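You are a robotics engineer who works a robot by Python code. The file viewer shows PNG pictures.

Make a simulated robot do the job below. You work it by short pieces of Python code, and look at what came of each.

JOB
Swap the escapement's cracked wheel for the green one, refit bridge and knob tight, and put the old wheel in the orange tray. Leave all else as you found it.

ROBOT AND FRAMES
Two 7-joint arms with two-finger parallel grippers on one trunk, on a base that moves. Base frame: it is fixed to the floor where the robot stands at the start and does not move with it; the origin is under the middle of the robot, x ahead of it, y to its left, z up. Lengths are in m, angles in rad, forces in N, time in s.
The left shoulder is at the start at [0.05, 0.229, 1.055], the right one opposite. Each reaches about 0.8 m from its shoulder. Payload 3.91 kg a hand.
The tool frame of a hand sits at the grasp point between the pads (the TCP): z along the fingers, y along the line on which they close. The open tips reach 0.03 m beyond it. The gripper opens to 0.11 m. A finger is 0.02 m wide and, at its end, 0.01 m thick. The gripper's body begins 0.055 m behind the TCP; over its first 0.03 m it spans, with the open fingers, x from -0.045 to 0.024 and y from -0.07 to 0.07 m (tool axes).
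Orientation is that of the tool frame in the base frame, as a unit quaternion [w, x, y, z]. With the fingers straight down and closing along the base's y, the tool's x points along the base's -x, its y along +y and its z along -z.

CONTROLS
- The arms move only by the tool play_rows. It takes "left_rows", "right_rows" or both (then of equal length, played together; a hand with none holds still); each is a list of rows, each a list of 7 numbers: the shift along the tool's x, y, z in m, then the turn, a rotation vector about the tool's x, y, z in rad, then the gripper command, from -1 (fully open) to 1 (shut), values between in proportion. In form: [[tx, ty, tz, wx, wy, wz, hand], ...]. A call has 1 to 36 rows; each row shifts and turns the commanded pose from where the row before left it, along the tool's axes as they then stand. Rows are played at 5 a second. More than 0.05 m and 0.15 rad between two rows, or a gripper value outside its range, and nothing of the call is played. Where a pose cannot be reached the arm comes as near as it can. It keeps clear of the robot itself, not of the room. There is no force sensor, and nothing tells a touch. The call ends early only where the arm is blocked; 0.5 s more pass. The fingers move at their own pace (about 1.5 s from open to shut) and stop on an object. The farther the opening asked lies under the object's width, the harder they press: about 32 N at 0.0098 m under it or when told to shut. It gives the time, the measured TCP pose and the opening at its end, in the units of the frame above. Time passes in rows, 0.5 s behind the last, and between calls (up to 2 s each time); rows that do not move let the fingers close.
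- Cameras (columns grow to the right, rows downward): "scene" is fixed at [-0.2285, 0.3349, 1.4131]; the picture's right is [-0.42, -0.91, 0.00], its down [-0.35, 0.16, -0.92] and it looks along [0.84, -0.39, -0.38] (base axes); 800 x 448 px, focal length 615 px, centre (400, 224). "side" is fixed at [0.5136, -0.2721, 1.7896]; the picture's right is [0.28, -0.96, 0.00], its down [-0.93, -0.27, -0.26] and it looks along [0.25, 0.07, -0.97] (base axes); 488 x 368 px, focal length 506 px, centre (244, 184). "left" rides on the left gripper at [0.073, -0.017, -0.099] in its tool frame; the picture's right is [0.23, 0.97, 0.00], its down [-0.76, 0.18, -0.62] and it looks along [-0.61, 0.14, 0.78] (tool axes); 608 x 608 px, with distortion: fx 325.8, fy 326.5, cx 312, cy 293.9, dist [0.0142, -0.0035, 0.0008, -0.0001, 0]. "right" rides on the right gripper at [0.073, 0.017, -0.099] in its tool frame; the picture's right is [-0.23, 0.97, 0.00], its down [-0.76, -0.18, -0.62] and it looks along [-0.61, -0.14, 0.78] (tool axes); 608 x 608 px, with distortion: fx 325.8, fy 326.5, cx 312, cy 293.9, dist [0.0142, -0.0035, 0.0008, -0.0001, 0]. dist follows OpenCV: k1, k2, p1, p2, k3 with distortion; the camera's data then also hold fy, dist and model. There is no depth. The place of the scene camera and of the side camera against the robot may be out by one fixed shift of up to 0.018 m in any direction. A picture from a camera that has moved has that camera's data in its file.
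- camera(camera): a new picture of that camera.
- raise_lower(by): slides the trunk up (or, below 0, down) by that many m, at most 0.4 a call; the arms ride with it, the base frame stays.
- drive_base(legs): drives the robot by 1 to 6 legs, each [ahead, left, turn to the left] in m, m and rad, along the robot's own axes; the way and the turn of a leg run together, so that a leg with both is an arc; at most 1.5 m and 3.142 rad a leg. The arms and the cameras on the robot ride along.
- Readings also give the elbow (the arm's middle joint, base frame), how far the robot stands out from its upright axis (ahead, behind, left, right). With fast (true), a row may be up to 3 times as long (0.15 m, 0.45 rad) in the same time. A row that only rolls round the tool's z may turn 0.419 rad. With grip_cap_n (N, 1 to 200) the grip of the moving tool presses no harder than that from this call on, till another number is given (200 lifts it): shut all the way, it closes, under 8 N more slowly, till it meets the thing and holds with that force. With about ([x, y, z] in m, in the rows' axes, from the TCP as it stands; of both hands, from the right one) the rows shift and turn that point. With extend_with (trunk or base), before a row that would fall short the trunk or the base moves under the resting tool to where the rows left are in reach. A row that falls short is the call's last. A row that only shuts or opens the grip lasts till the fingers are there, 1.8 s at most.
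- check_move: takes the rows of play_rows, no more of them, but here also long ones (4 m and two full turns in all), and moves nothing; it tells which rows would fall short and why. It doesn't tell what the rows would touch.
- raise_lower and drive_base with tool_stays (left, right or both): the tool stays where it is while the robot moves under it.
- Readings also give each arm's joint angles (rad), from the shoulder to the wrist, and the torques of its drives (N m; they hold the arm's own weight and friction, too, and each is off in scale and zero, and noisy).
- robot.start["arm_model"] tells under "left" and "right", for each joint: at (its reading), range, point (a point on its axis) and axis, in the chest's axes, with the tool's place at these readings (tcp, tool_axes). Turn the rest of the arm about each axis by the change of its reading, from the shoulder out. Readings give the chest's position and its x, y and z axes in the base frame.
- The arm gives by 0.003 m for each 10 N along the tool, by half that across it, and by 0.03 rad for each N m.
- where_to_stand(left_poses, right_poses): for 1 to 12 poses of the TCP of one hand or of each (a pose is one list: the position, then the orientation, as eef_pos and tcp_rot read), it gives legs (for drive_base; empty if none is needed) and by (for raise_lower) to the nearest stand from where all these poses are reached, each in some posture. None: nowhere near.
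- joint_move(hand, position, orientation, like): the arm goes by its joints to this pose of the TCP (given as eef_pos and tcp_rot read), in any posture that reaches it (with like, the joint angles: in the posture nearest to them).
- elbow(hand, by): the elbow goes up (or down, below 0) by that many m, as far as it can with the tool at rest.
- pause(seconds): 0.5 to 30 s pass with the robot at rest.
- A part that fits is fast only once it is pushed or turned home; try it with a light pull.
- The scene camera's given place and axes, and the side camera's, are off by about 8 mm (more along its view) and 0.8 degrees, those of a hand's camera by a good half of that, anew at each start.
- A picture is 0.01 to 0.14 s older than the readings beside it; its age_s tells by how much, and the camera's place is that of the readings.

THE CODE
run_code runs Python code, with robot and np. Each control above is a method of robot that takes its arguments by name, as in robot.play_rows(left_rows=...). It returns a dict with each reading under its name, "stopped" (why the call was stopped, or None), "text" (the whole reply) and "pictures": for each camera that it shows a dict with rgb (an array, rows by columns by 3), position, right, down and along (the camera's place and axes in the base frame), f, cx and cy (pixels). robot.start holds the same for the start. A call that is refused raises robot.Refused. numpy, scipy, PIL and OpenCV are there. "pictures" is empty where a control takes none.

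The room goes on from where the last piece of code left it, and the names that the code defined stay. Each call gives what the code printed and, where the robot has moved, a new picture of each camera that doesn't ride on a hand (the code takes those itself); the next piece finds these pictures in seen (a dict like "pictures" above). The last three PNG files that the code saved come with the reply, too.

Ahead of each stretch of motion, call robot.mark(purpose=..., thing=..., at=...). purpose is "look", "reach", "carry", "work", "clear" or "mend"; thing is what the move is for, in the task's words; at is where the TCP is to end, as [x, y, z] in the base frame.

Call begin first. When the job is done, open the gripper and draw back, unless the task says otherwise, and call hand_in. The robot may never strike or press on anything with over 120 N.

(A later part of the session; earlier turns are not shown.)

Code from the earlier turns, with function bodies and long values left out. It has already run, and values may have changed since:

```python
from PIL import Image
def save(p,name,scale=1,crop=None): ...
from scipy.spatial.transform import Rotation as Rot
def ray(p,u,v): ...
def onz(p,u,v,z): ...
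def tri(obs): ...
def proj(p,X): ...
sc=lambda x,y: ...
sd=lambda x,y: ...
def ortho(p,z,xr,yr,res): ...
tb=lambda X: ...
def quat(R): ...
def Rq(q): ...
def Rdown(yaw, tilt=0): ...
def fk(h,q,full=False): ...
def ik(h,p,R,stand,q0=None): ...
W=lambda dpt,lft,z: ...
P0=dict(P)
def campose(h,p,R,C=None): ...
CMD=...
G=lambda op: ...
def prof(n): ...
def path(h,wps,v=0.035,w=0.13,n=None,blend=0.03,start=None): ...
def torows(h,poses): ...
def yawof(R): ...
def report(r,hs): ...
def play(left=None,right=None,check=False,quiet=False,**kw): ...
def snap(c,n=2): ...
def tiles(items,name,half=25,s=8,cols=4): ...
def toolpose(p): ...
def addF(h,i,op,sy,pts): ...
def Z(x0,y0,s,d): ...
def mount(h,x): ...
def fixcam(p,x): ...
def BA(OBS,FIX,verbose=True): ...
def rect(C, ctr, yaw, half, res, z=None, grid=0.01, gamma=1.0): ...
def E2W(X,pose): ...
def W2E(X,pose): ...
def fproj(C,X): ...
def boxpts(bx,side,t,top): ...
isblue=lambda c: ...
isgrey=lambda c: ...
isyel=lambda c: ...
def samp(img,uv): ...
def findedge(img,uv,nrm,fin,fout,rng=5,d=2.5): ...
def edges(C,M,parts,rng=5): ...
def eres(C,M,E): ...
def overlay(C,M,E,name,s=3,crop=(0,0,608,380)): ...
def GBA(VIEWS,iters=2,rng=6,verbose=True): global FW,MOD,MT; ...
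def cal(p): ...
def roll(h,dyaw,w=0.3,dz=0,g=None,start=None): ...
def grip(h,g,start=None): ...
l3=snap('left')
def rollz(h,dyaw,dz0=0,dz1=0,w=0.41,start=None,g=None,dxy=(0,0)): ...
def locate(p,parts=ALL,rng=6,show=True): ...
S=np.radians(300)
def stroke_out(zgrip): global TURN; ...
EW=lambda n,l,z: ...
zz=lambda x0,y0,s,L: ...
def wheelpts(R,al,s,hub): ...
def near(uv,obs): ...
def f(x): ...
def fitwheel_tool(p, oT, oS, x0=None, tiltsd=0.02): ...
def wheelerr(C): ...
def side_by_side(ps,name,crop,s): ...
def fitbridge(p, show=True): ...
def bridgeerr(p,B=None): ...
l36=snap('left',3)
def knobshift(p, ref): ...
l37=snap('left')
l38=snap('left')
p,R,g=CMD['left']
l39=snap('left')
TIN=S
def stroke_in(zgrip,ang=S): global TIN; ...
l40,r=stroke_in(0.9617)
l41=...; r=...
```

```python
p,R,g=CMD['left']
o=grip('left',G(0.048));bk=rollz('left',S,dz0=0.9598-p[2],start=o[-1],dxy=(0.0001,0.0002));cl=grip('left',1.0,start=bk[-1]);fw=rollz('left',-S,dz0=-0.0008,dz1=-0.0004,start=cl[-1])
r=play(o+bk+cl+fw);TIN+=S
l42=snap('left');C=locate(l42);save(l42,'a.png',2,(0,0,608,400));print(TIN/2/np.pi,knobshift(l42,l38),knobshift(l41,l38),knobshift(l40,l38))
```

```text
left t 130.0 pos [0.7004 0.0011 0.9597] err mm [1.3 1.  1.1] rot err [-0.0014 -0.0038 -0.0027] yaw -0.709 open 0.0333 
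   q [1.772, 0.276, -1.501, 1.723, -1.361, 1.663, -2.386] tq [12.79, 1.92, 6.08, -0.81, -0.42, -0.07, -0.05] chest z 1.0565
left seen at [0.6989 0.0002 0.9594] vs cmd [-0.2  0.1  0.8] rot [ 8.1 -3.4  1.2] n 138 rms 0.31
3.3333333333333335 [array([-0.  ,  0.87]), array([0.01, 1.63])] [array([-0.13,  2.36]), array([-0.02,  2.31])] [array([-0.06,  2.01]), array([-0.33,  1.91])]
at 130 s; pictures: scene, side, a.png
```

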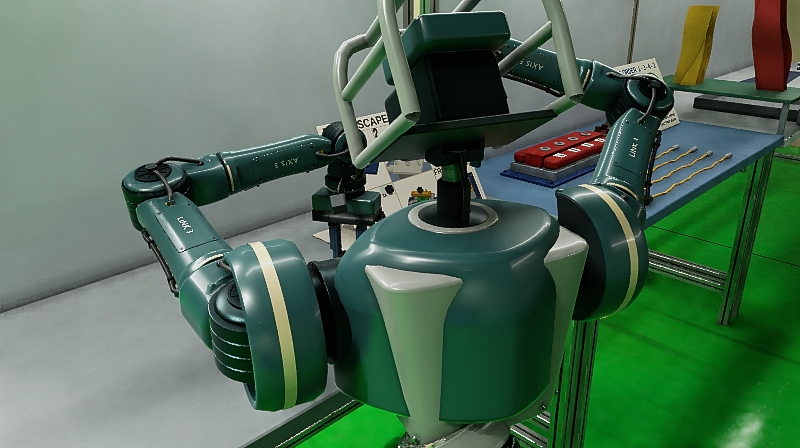

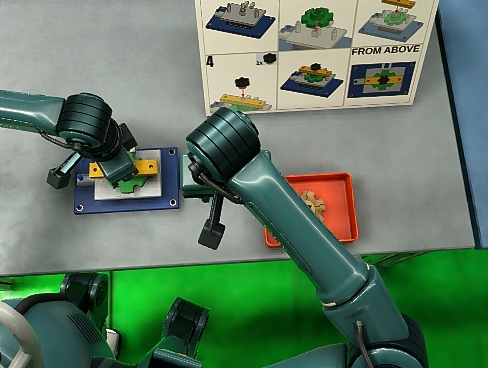

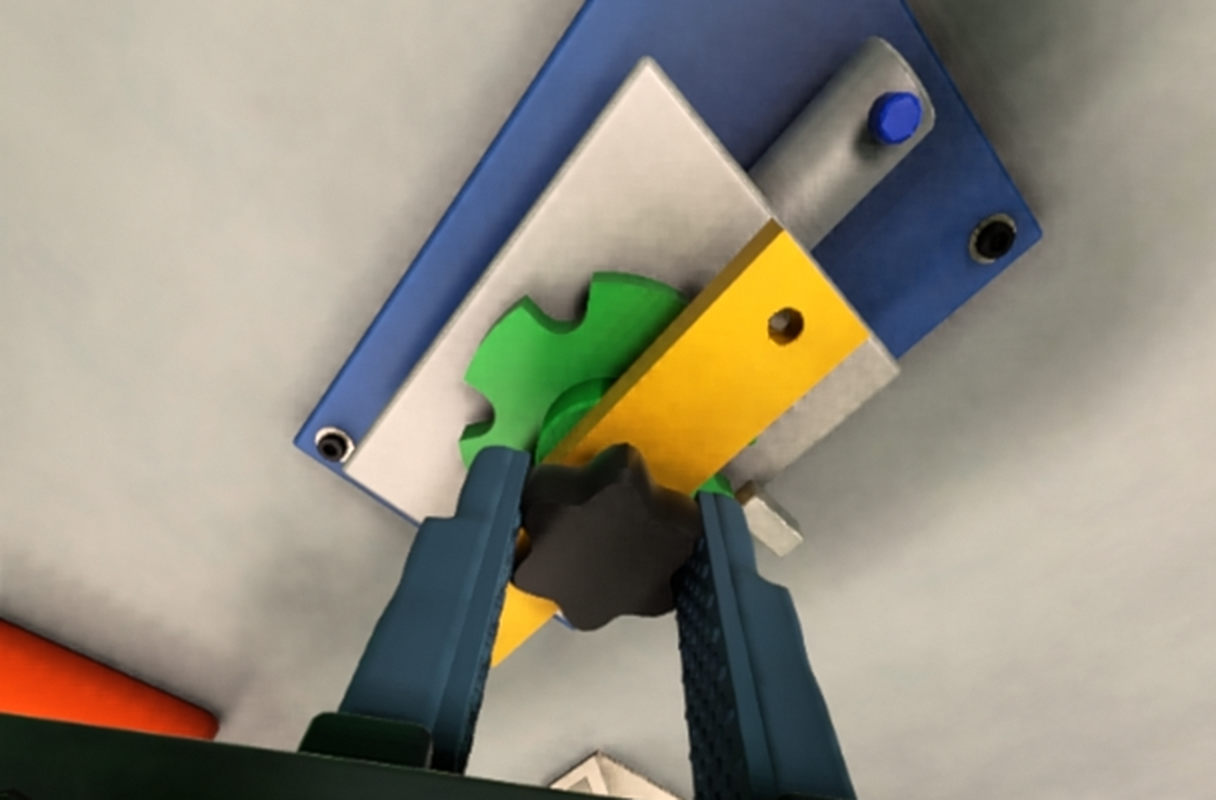

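```python
p,R,g=CMD['left']
o=grip('left',G(0.048));bk=rollz('left',S,dz0=0.9582-p[2],start=o[-1]);cl=grip('left',1.0,start=bk[-1]);fw=rollz('left',-2.6,dz0=-0.0006,dz1=0,start=cl[-1])
r=play(o+bk+cl+fw);TIN+=2.6;used=2.6
def state(r):
    lag=Rot.from_matrix(Rq(r['left_tcp_rot'])@CMD['left'][1].T).as_rotvec()[2]
    print(f"turns {TIN/2/np.pi:.3f} tq7 {r['left_joint torques'][6]} lag {lag:.4f} open {r['left_opening']} q7 {r['left_joint angles'][6]} stopped {r['stopped']}")
    return r['left_joint torques'][6]<-0.27 or r['left_opening']>0.0339 or bool(r['stopped'])
while not state(r) and used<5.5:
    r=play(roll('left',-0.4,w=0.2),quiet=True);TIN+=0.4;used+=0.4
l43=snap('left');C=locate(l43);save(l43,'a.png',2,(0,0,608,400))
```

```text
left t 136.9 pos [ 0.7008 -0.0008  0.9595] err mm [ 1.7 -0.9  1.9] rot err [ 0.      0.     -0.0038] yaw 1.926 open 0.0333 
   q [1.951, 0.271, -1.707, 1.721, -1.213, 1.487, 0.194] tq [13.01, 3.28, 5.08, -1.87, -0.28, 0.59, -0.07] chest z 1.0562
turns 3.747 tq7 -0.07 lag -0.0038 open 0.0333 q7 0.194 stopped None
turns 3.811 tq7 -0.09 lag -0.0016 open 0.0333 q7 -0.194 stopped None
turns 3.874 tq7 -0.04 lag -0.0011 open 0.0333 q7 -0.581 stopped None
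turns 3.938 tq7 -0.08 lag 0.0002 open 0.0333 q7 -0.969 stopped None
turns 4.002 tq7 -0.06 lag -0.0004 open 0.0333 q7 -1.367 stopped None
turns 4.065 tq7 -0.55 lag 0.0120 open 0.0333 q7 -1.745 stopped None
left seen at [0.6993 0.0005 0.9576] vs cmd [0.2 0.4 0. ] rot [ 2.   1.6 16.6] n 194 rms 0.37
at 140 s; pictures: scene, side, a.png
```

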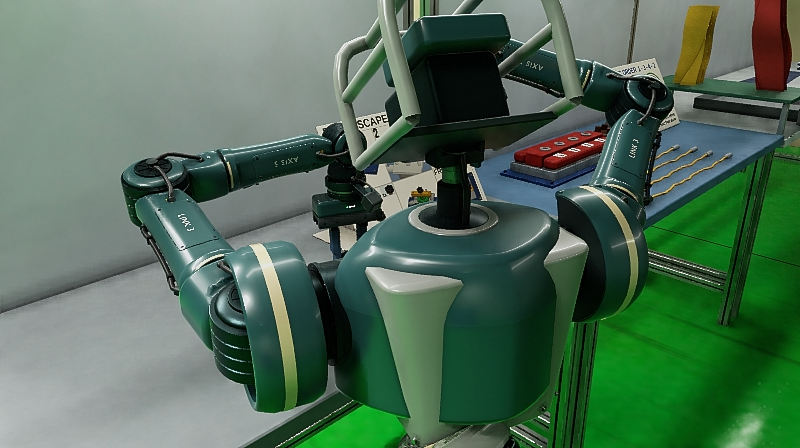

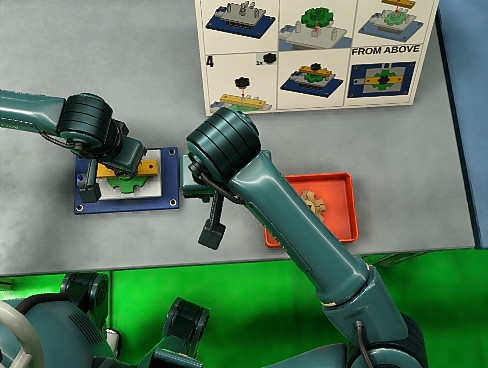

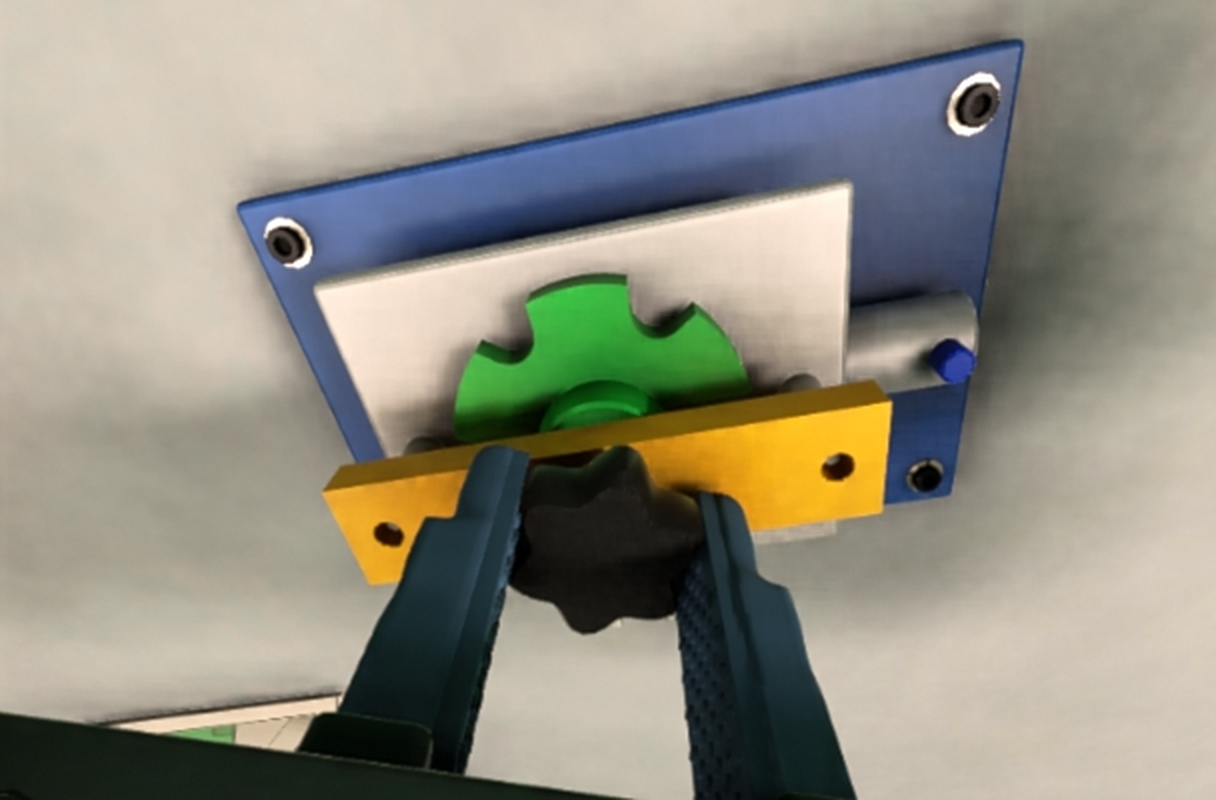

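```python
r=play(roll('left',-0.13,w=0.07),quiet=True);TIN+=0.13;state(r)
l44=snap('left');C=locate(l44);side_by_side([l3,l43,l44],'a.png',(230,190,380,340),4)
```

```text
turns 4.086 tq7 -0.75 lag 0.0238 open 0.0333 q7 -1.864 stopped None
left seen at [0.6993 0.0005 0.9577] vs cmd [0.2 0.4 0.1] rot [ 2.8  1.3 29.3] n 190 rms 0.38
at 141 s; pictures: scene, side, a.png
```

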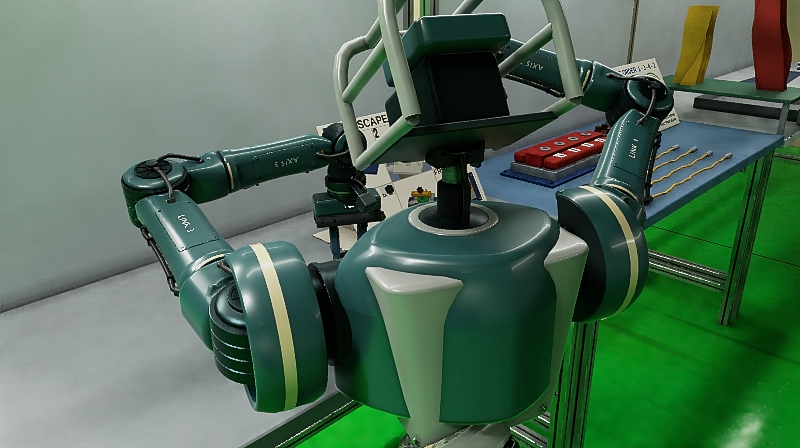

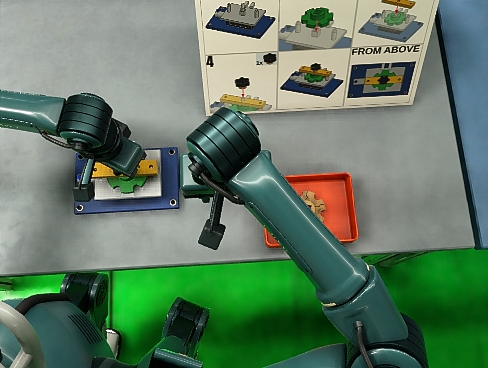

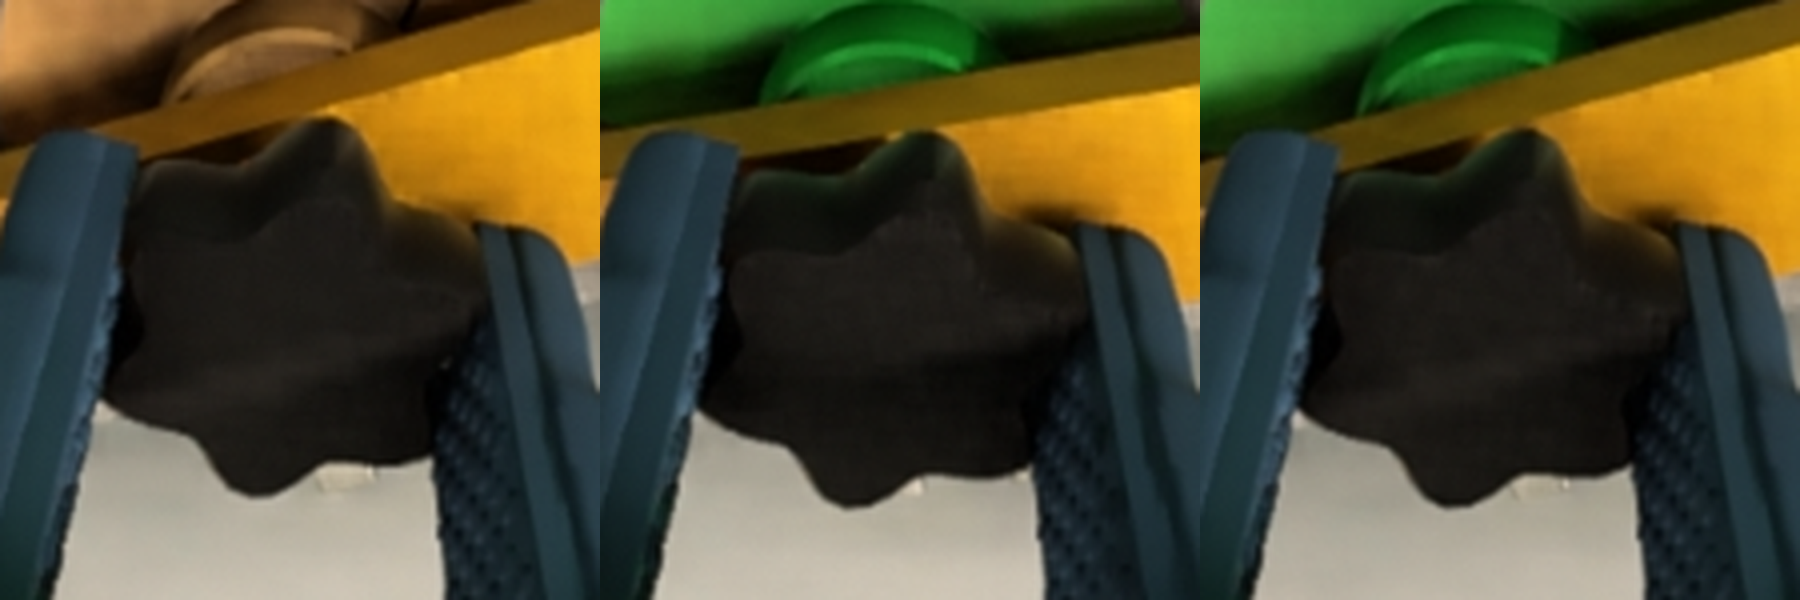

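```python
r=play(roll('left',-0.075,w=0.04),quiet=True);TIN+=0.075;state(r)
l45=snap('left');C=locate(l45);print('hand yaw',yawof(C['tR']),'first grip',yawof(cal(l3)['tR']))
ims=[rect(cal(q),EW(0,0,0),0,0.028,0.0001,z=0.9465,gamma=0.5) for q in (l3,l44,l45)]
Image.fromarray(np.hstack(ims)).save('k.png')
```

```text
turns 4.098 tq7 -0.89 lag 0.0283 open 0.0333 q7 -1.934 stopped None
left seen at [0.6993 0.0004 0.9577] vs cmd [0.2 0.3 0.1] rot [ 3.5  0.8 30.1] n 181 rms 0.34
hand yaw -0.2448639975653401 first grip -0.17892382617374775
at 142 s; pictures: scene, side, k.png
```

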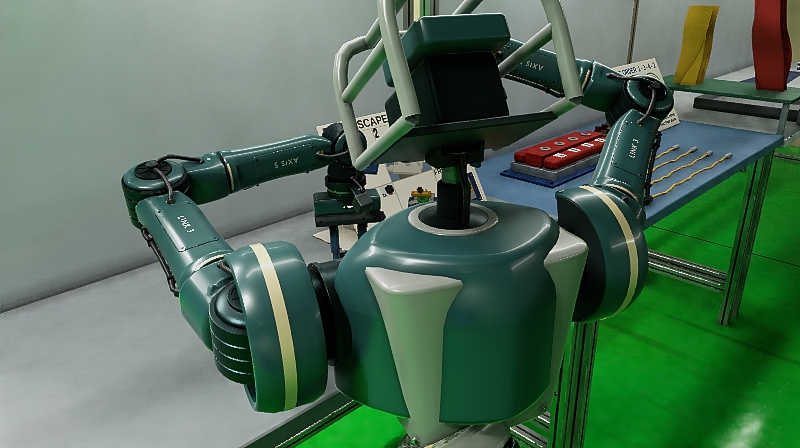

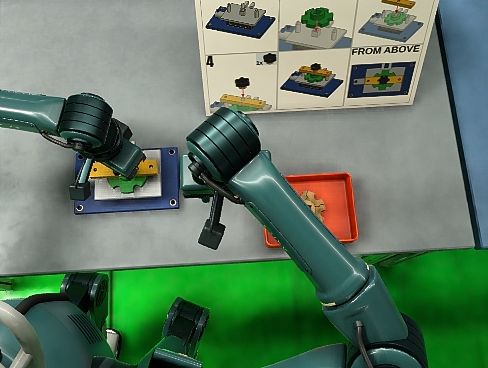

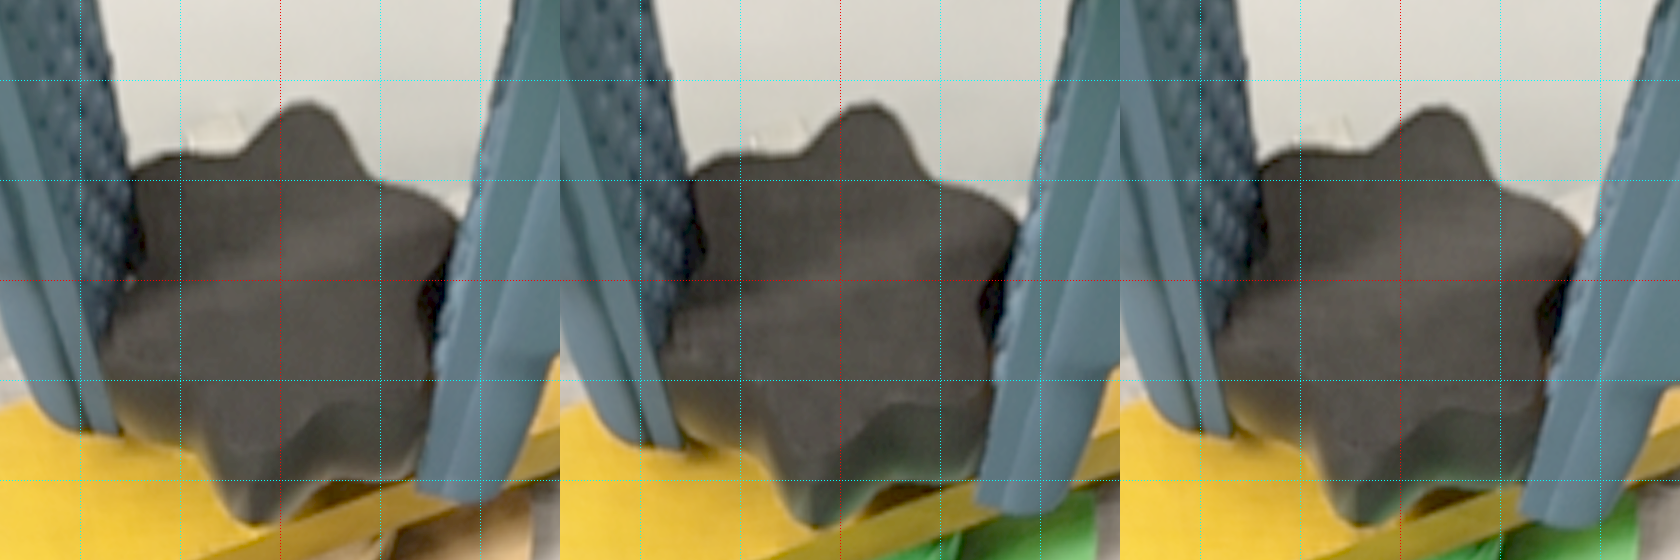

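```python
END=np.array([0.68,0.13,1.07])
robot.mark(purpose='clear',thing='knob',at=list(END))
play(grip('left',G(0.055)),quiet=True)
l46=snap('left');locate(l46)
p,R,g=CMD['left']
L=path('left',[(p+[0,0,0.05],None,G(0.075)),(END,Rdown(-0.3),-1.0)],v=0.03,blend=0.02)
Rp=[[CMD['right'][0],CMD['right'][1],float(gg)] for gg in np.linspace(CMD['right'][2],-1,len(L))]
play(L,Rp)
l47=snap('left',3);r47=snap('right',3);s47=snap('side',3);locate(l47)
save(l47,'a.png',2,(0,0,608,400));save(r47,'r.png',2.5,(0,40,608,340));side_by_side([P0['side'],s47],'s.png',(60,125,200,230),6)
```

```text
left seen at [0.6999 0.0011 0.9584] vs cmd [0.8 1.  0.8] rot [3.  0.9 0.8] n 160 rms 0.2
left t 144.9 pos [0.6817 0.1313 1.0705] err mm [1.7 1.3 0.5] rot err [-0.0006 -0.004   0.0009] yaw -0.299 open 0.1079 
   q [2.073, 0.651, -1.501, 1.841, -1.077, 1.81, -2.176] tq [11.22, -1.24, 4.65, -1.98, 0.13, 0.15, -0.04] chest z 1.0544
right t 144.9 pos [ 0.6713 -0.2099  1.1104] err mm [-0.7  2.1  0.4] rot err [0.002  0.0003 0.0018] yaw 0.346 open 0.1102 
   q [2.285, 0.848, -1.651, 1.822, -0.983, 1.881, -2.436] tq [5.75, -1.26, 6.28, -3.66, 0.0, 0.07, -0.02] chest z 1.0544
left seen at [0.6792 0.13   1.0704] vs cmd [-0.8  0.   0.4] rot [ 3.2 -9.6  0.7] n 195 rms 0.58
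at 145 s; pictures: scene, side, a.png, r.png, s.png
```

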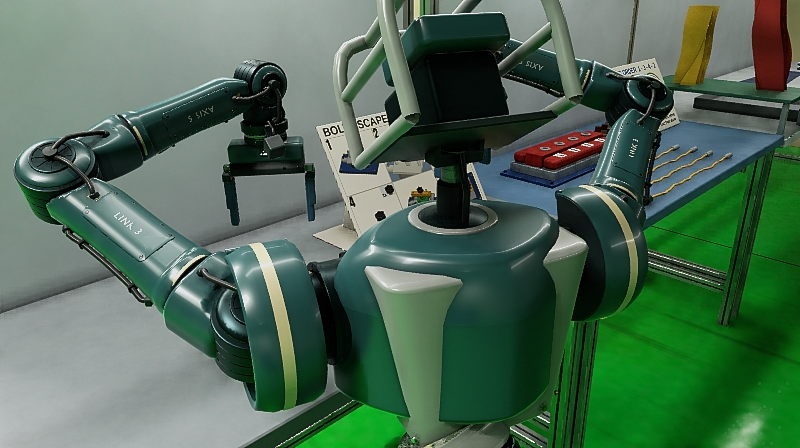

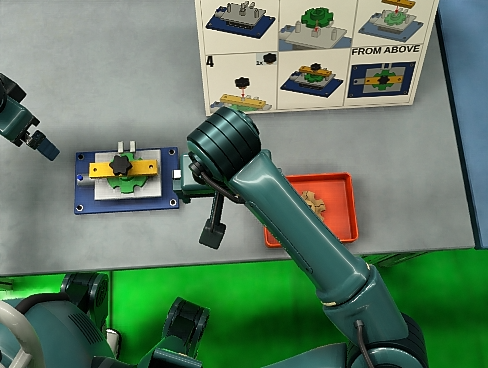

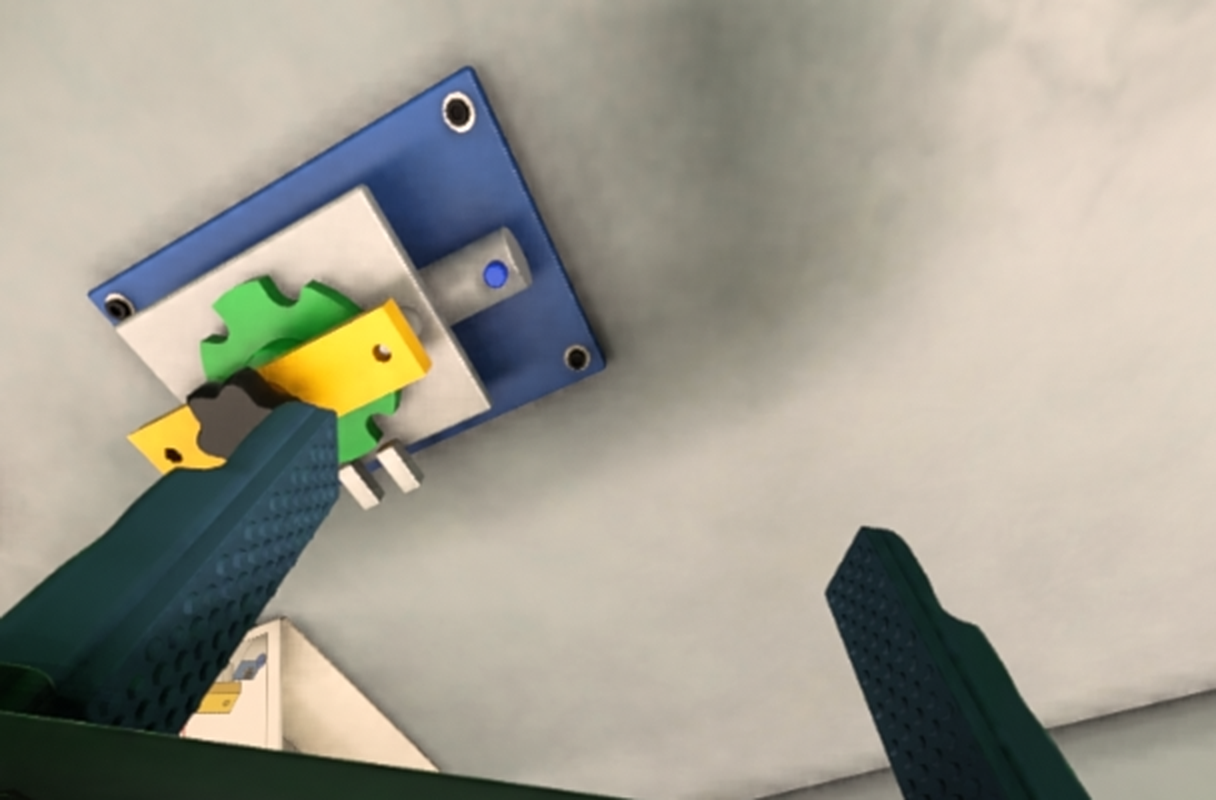

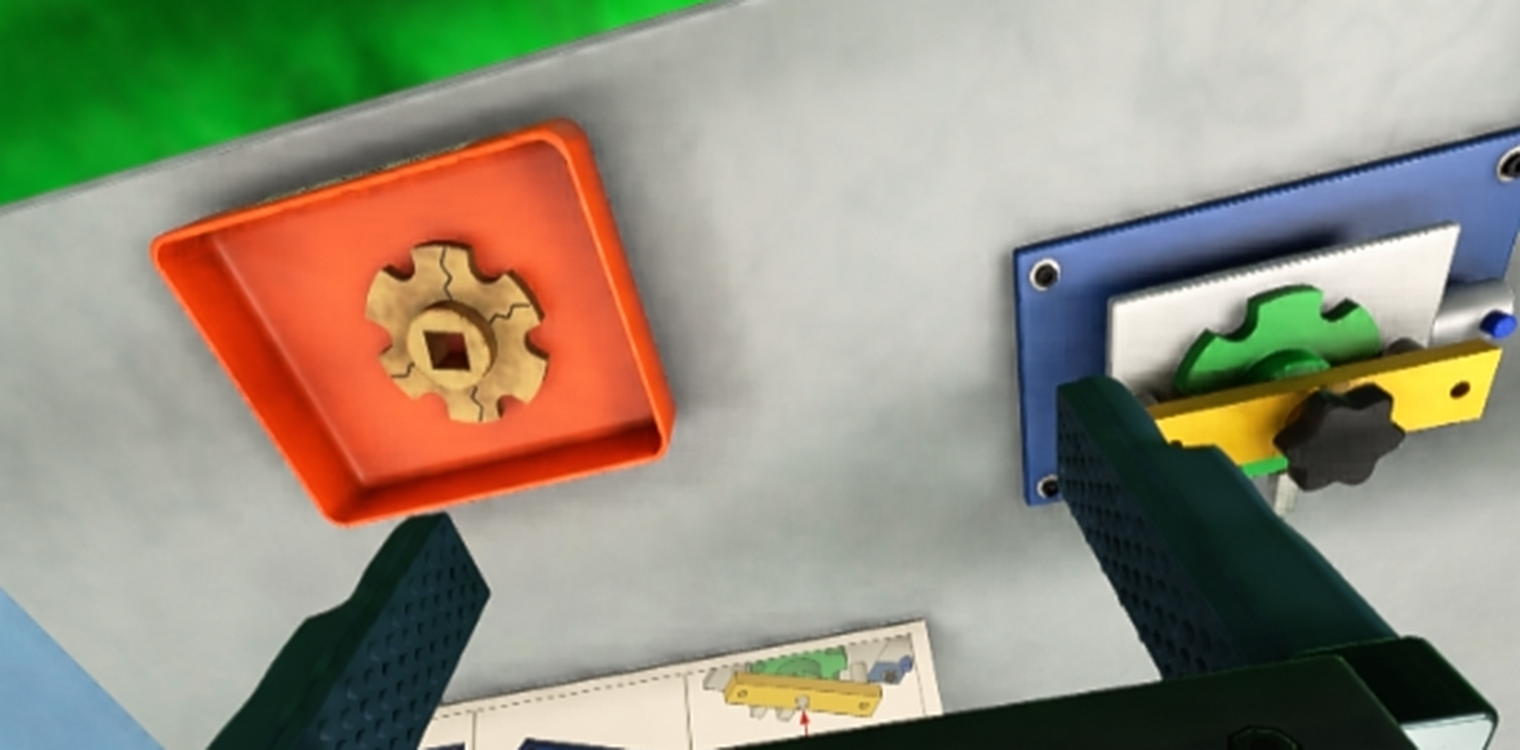

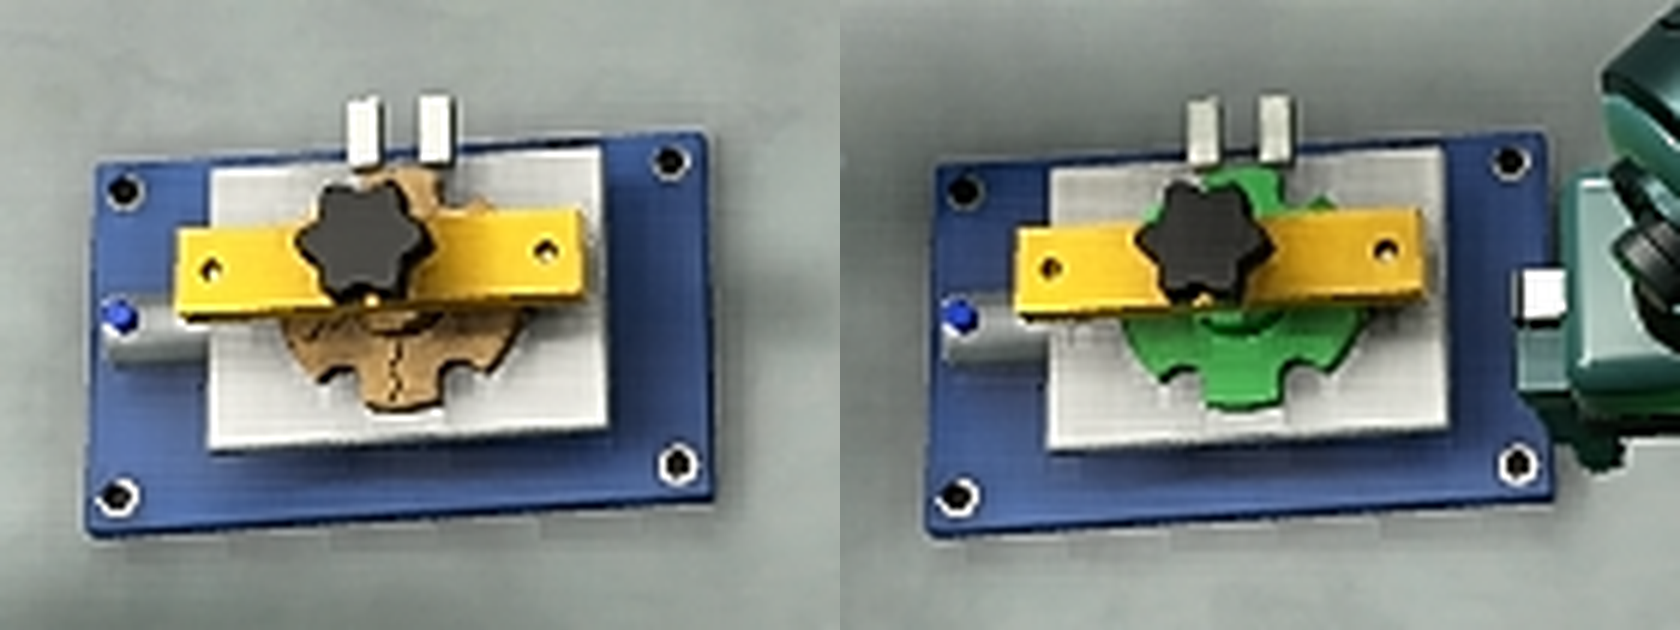

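Request:
hand_in()

```text
Handed in.
```

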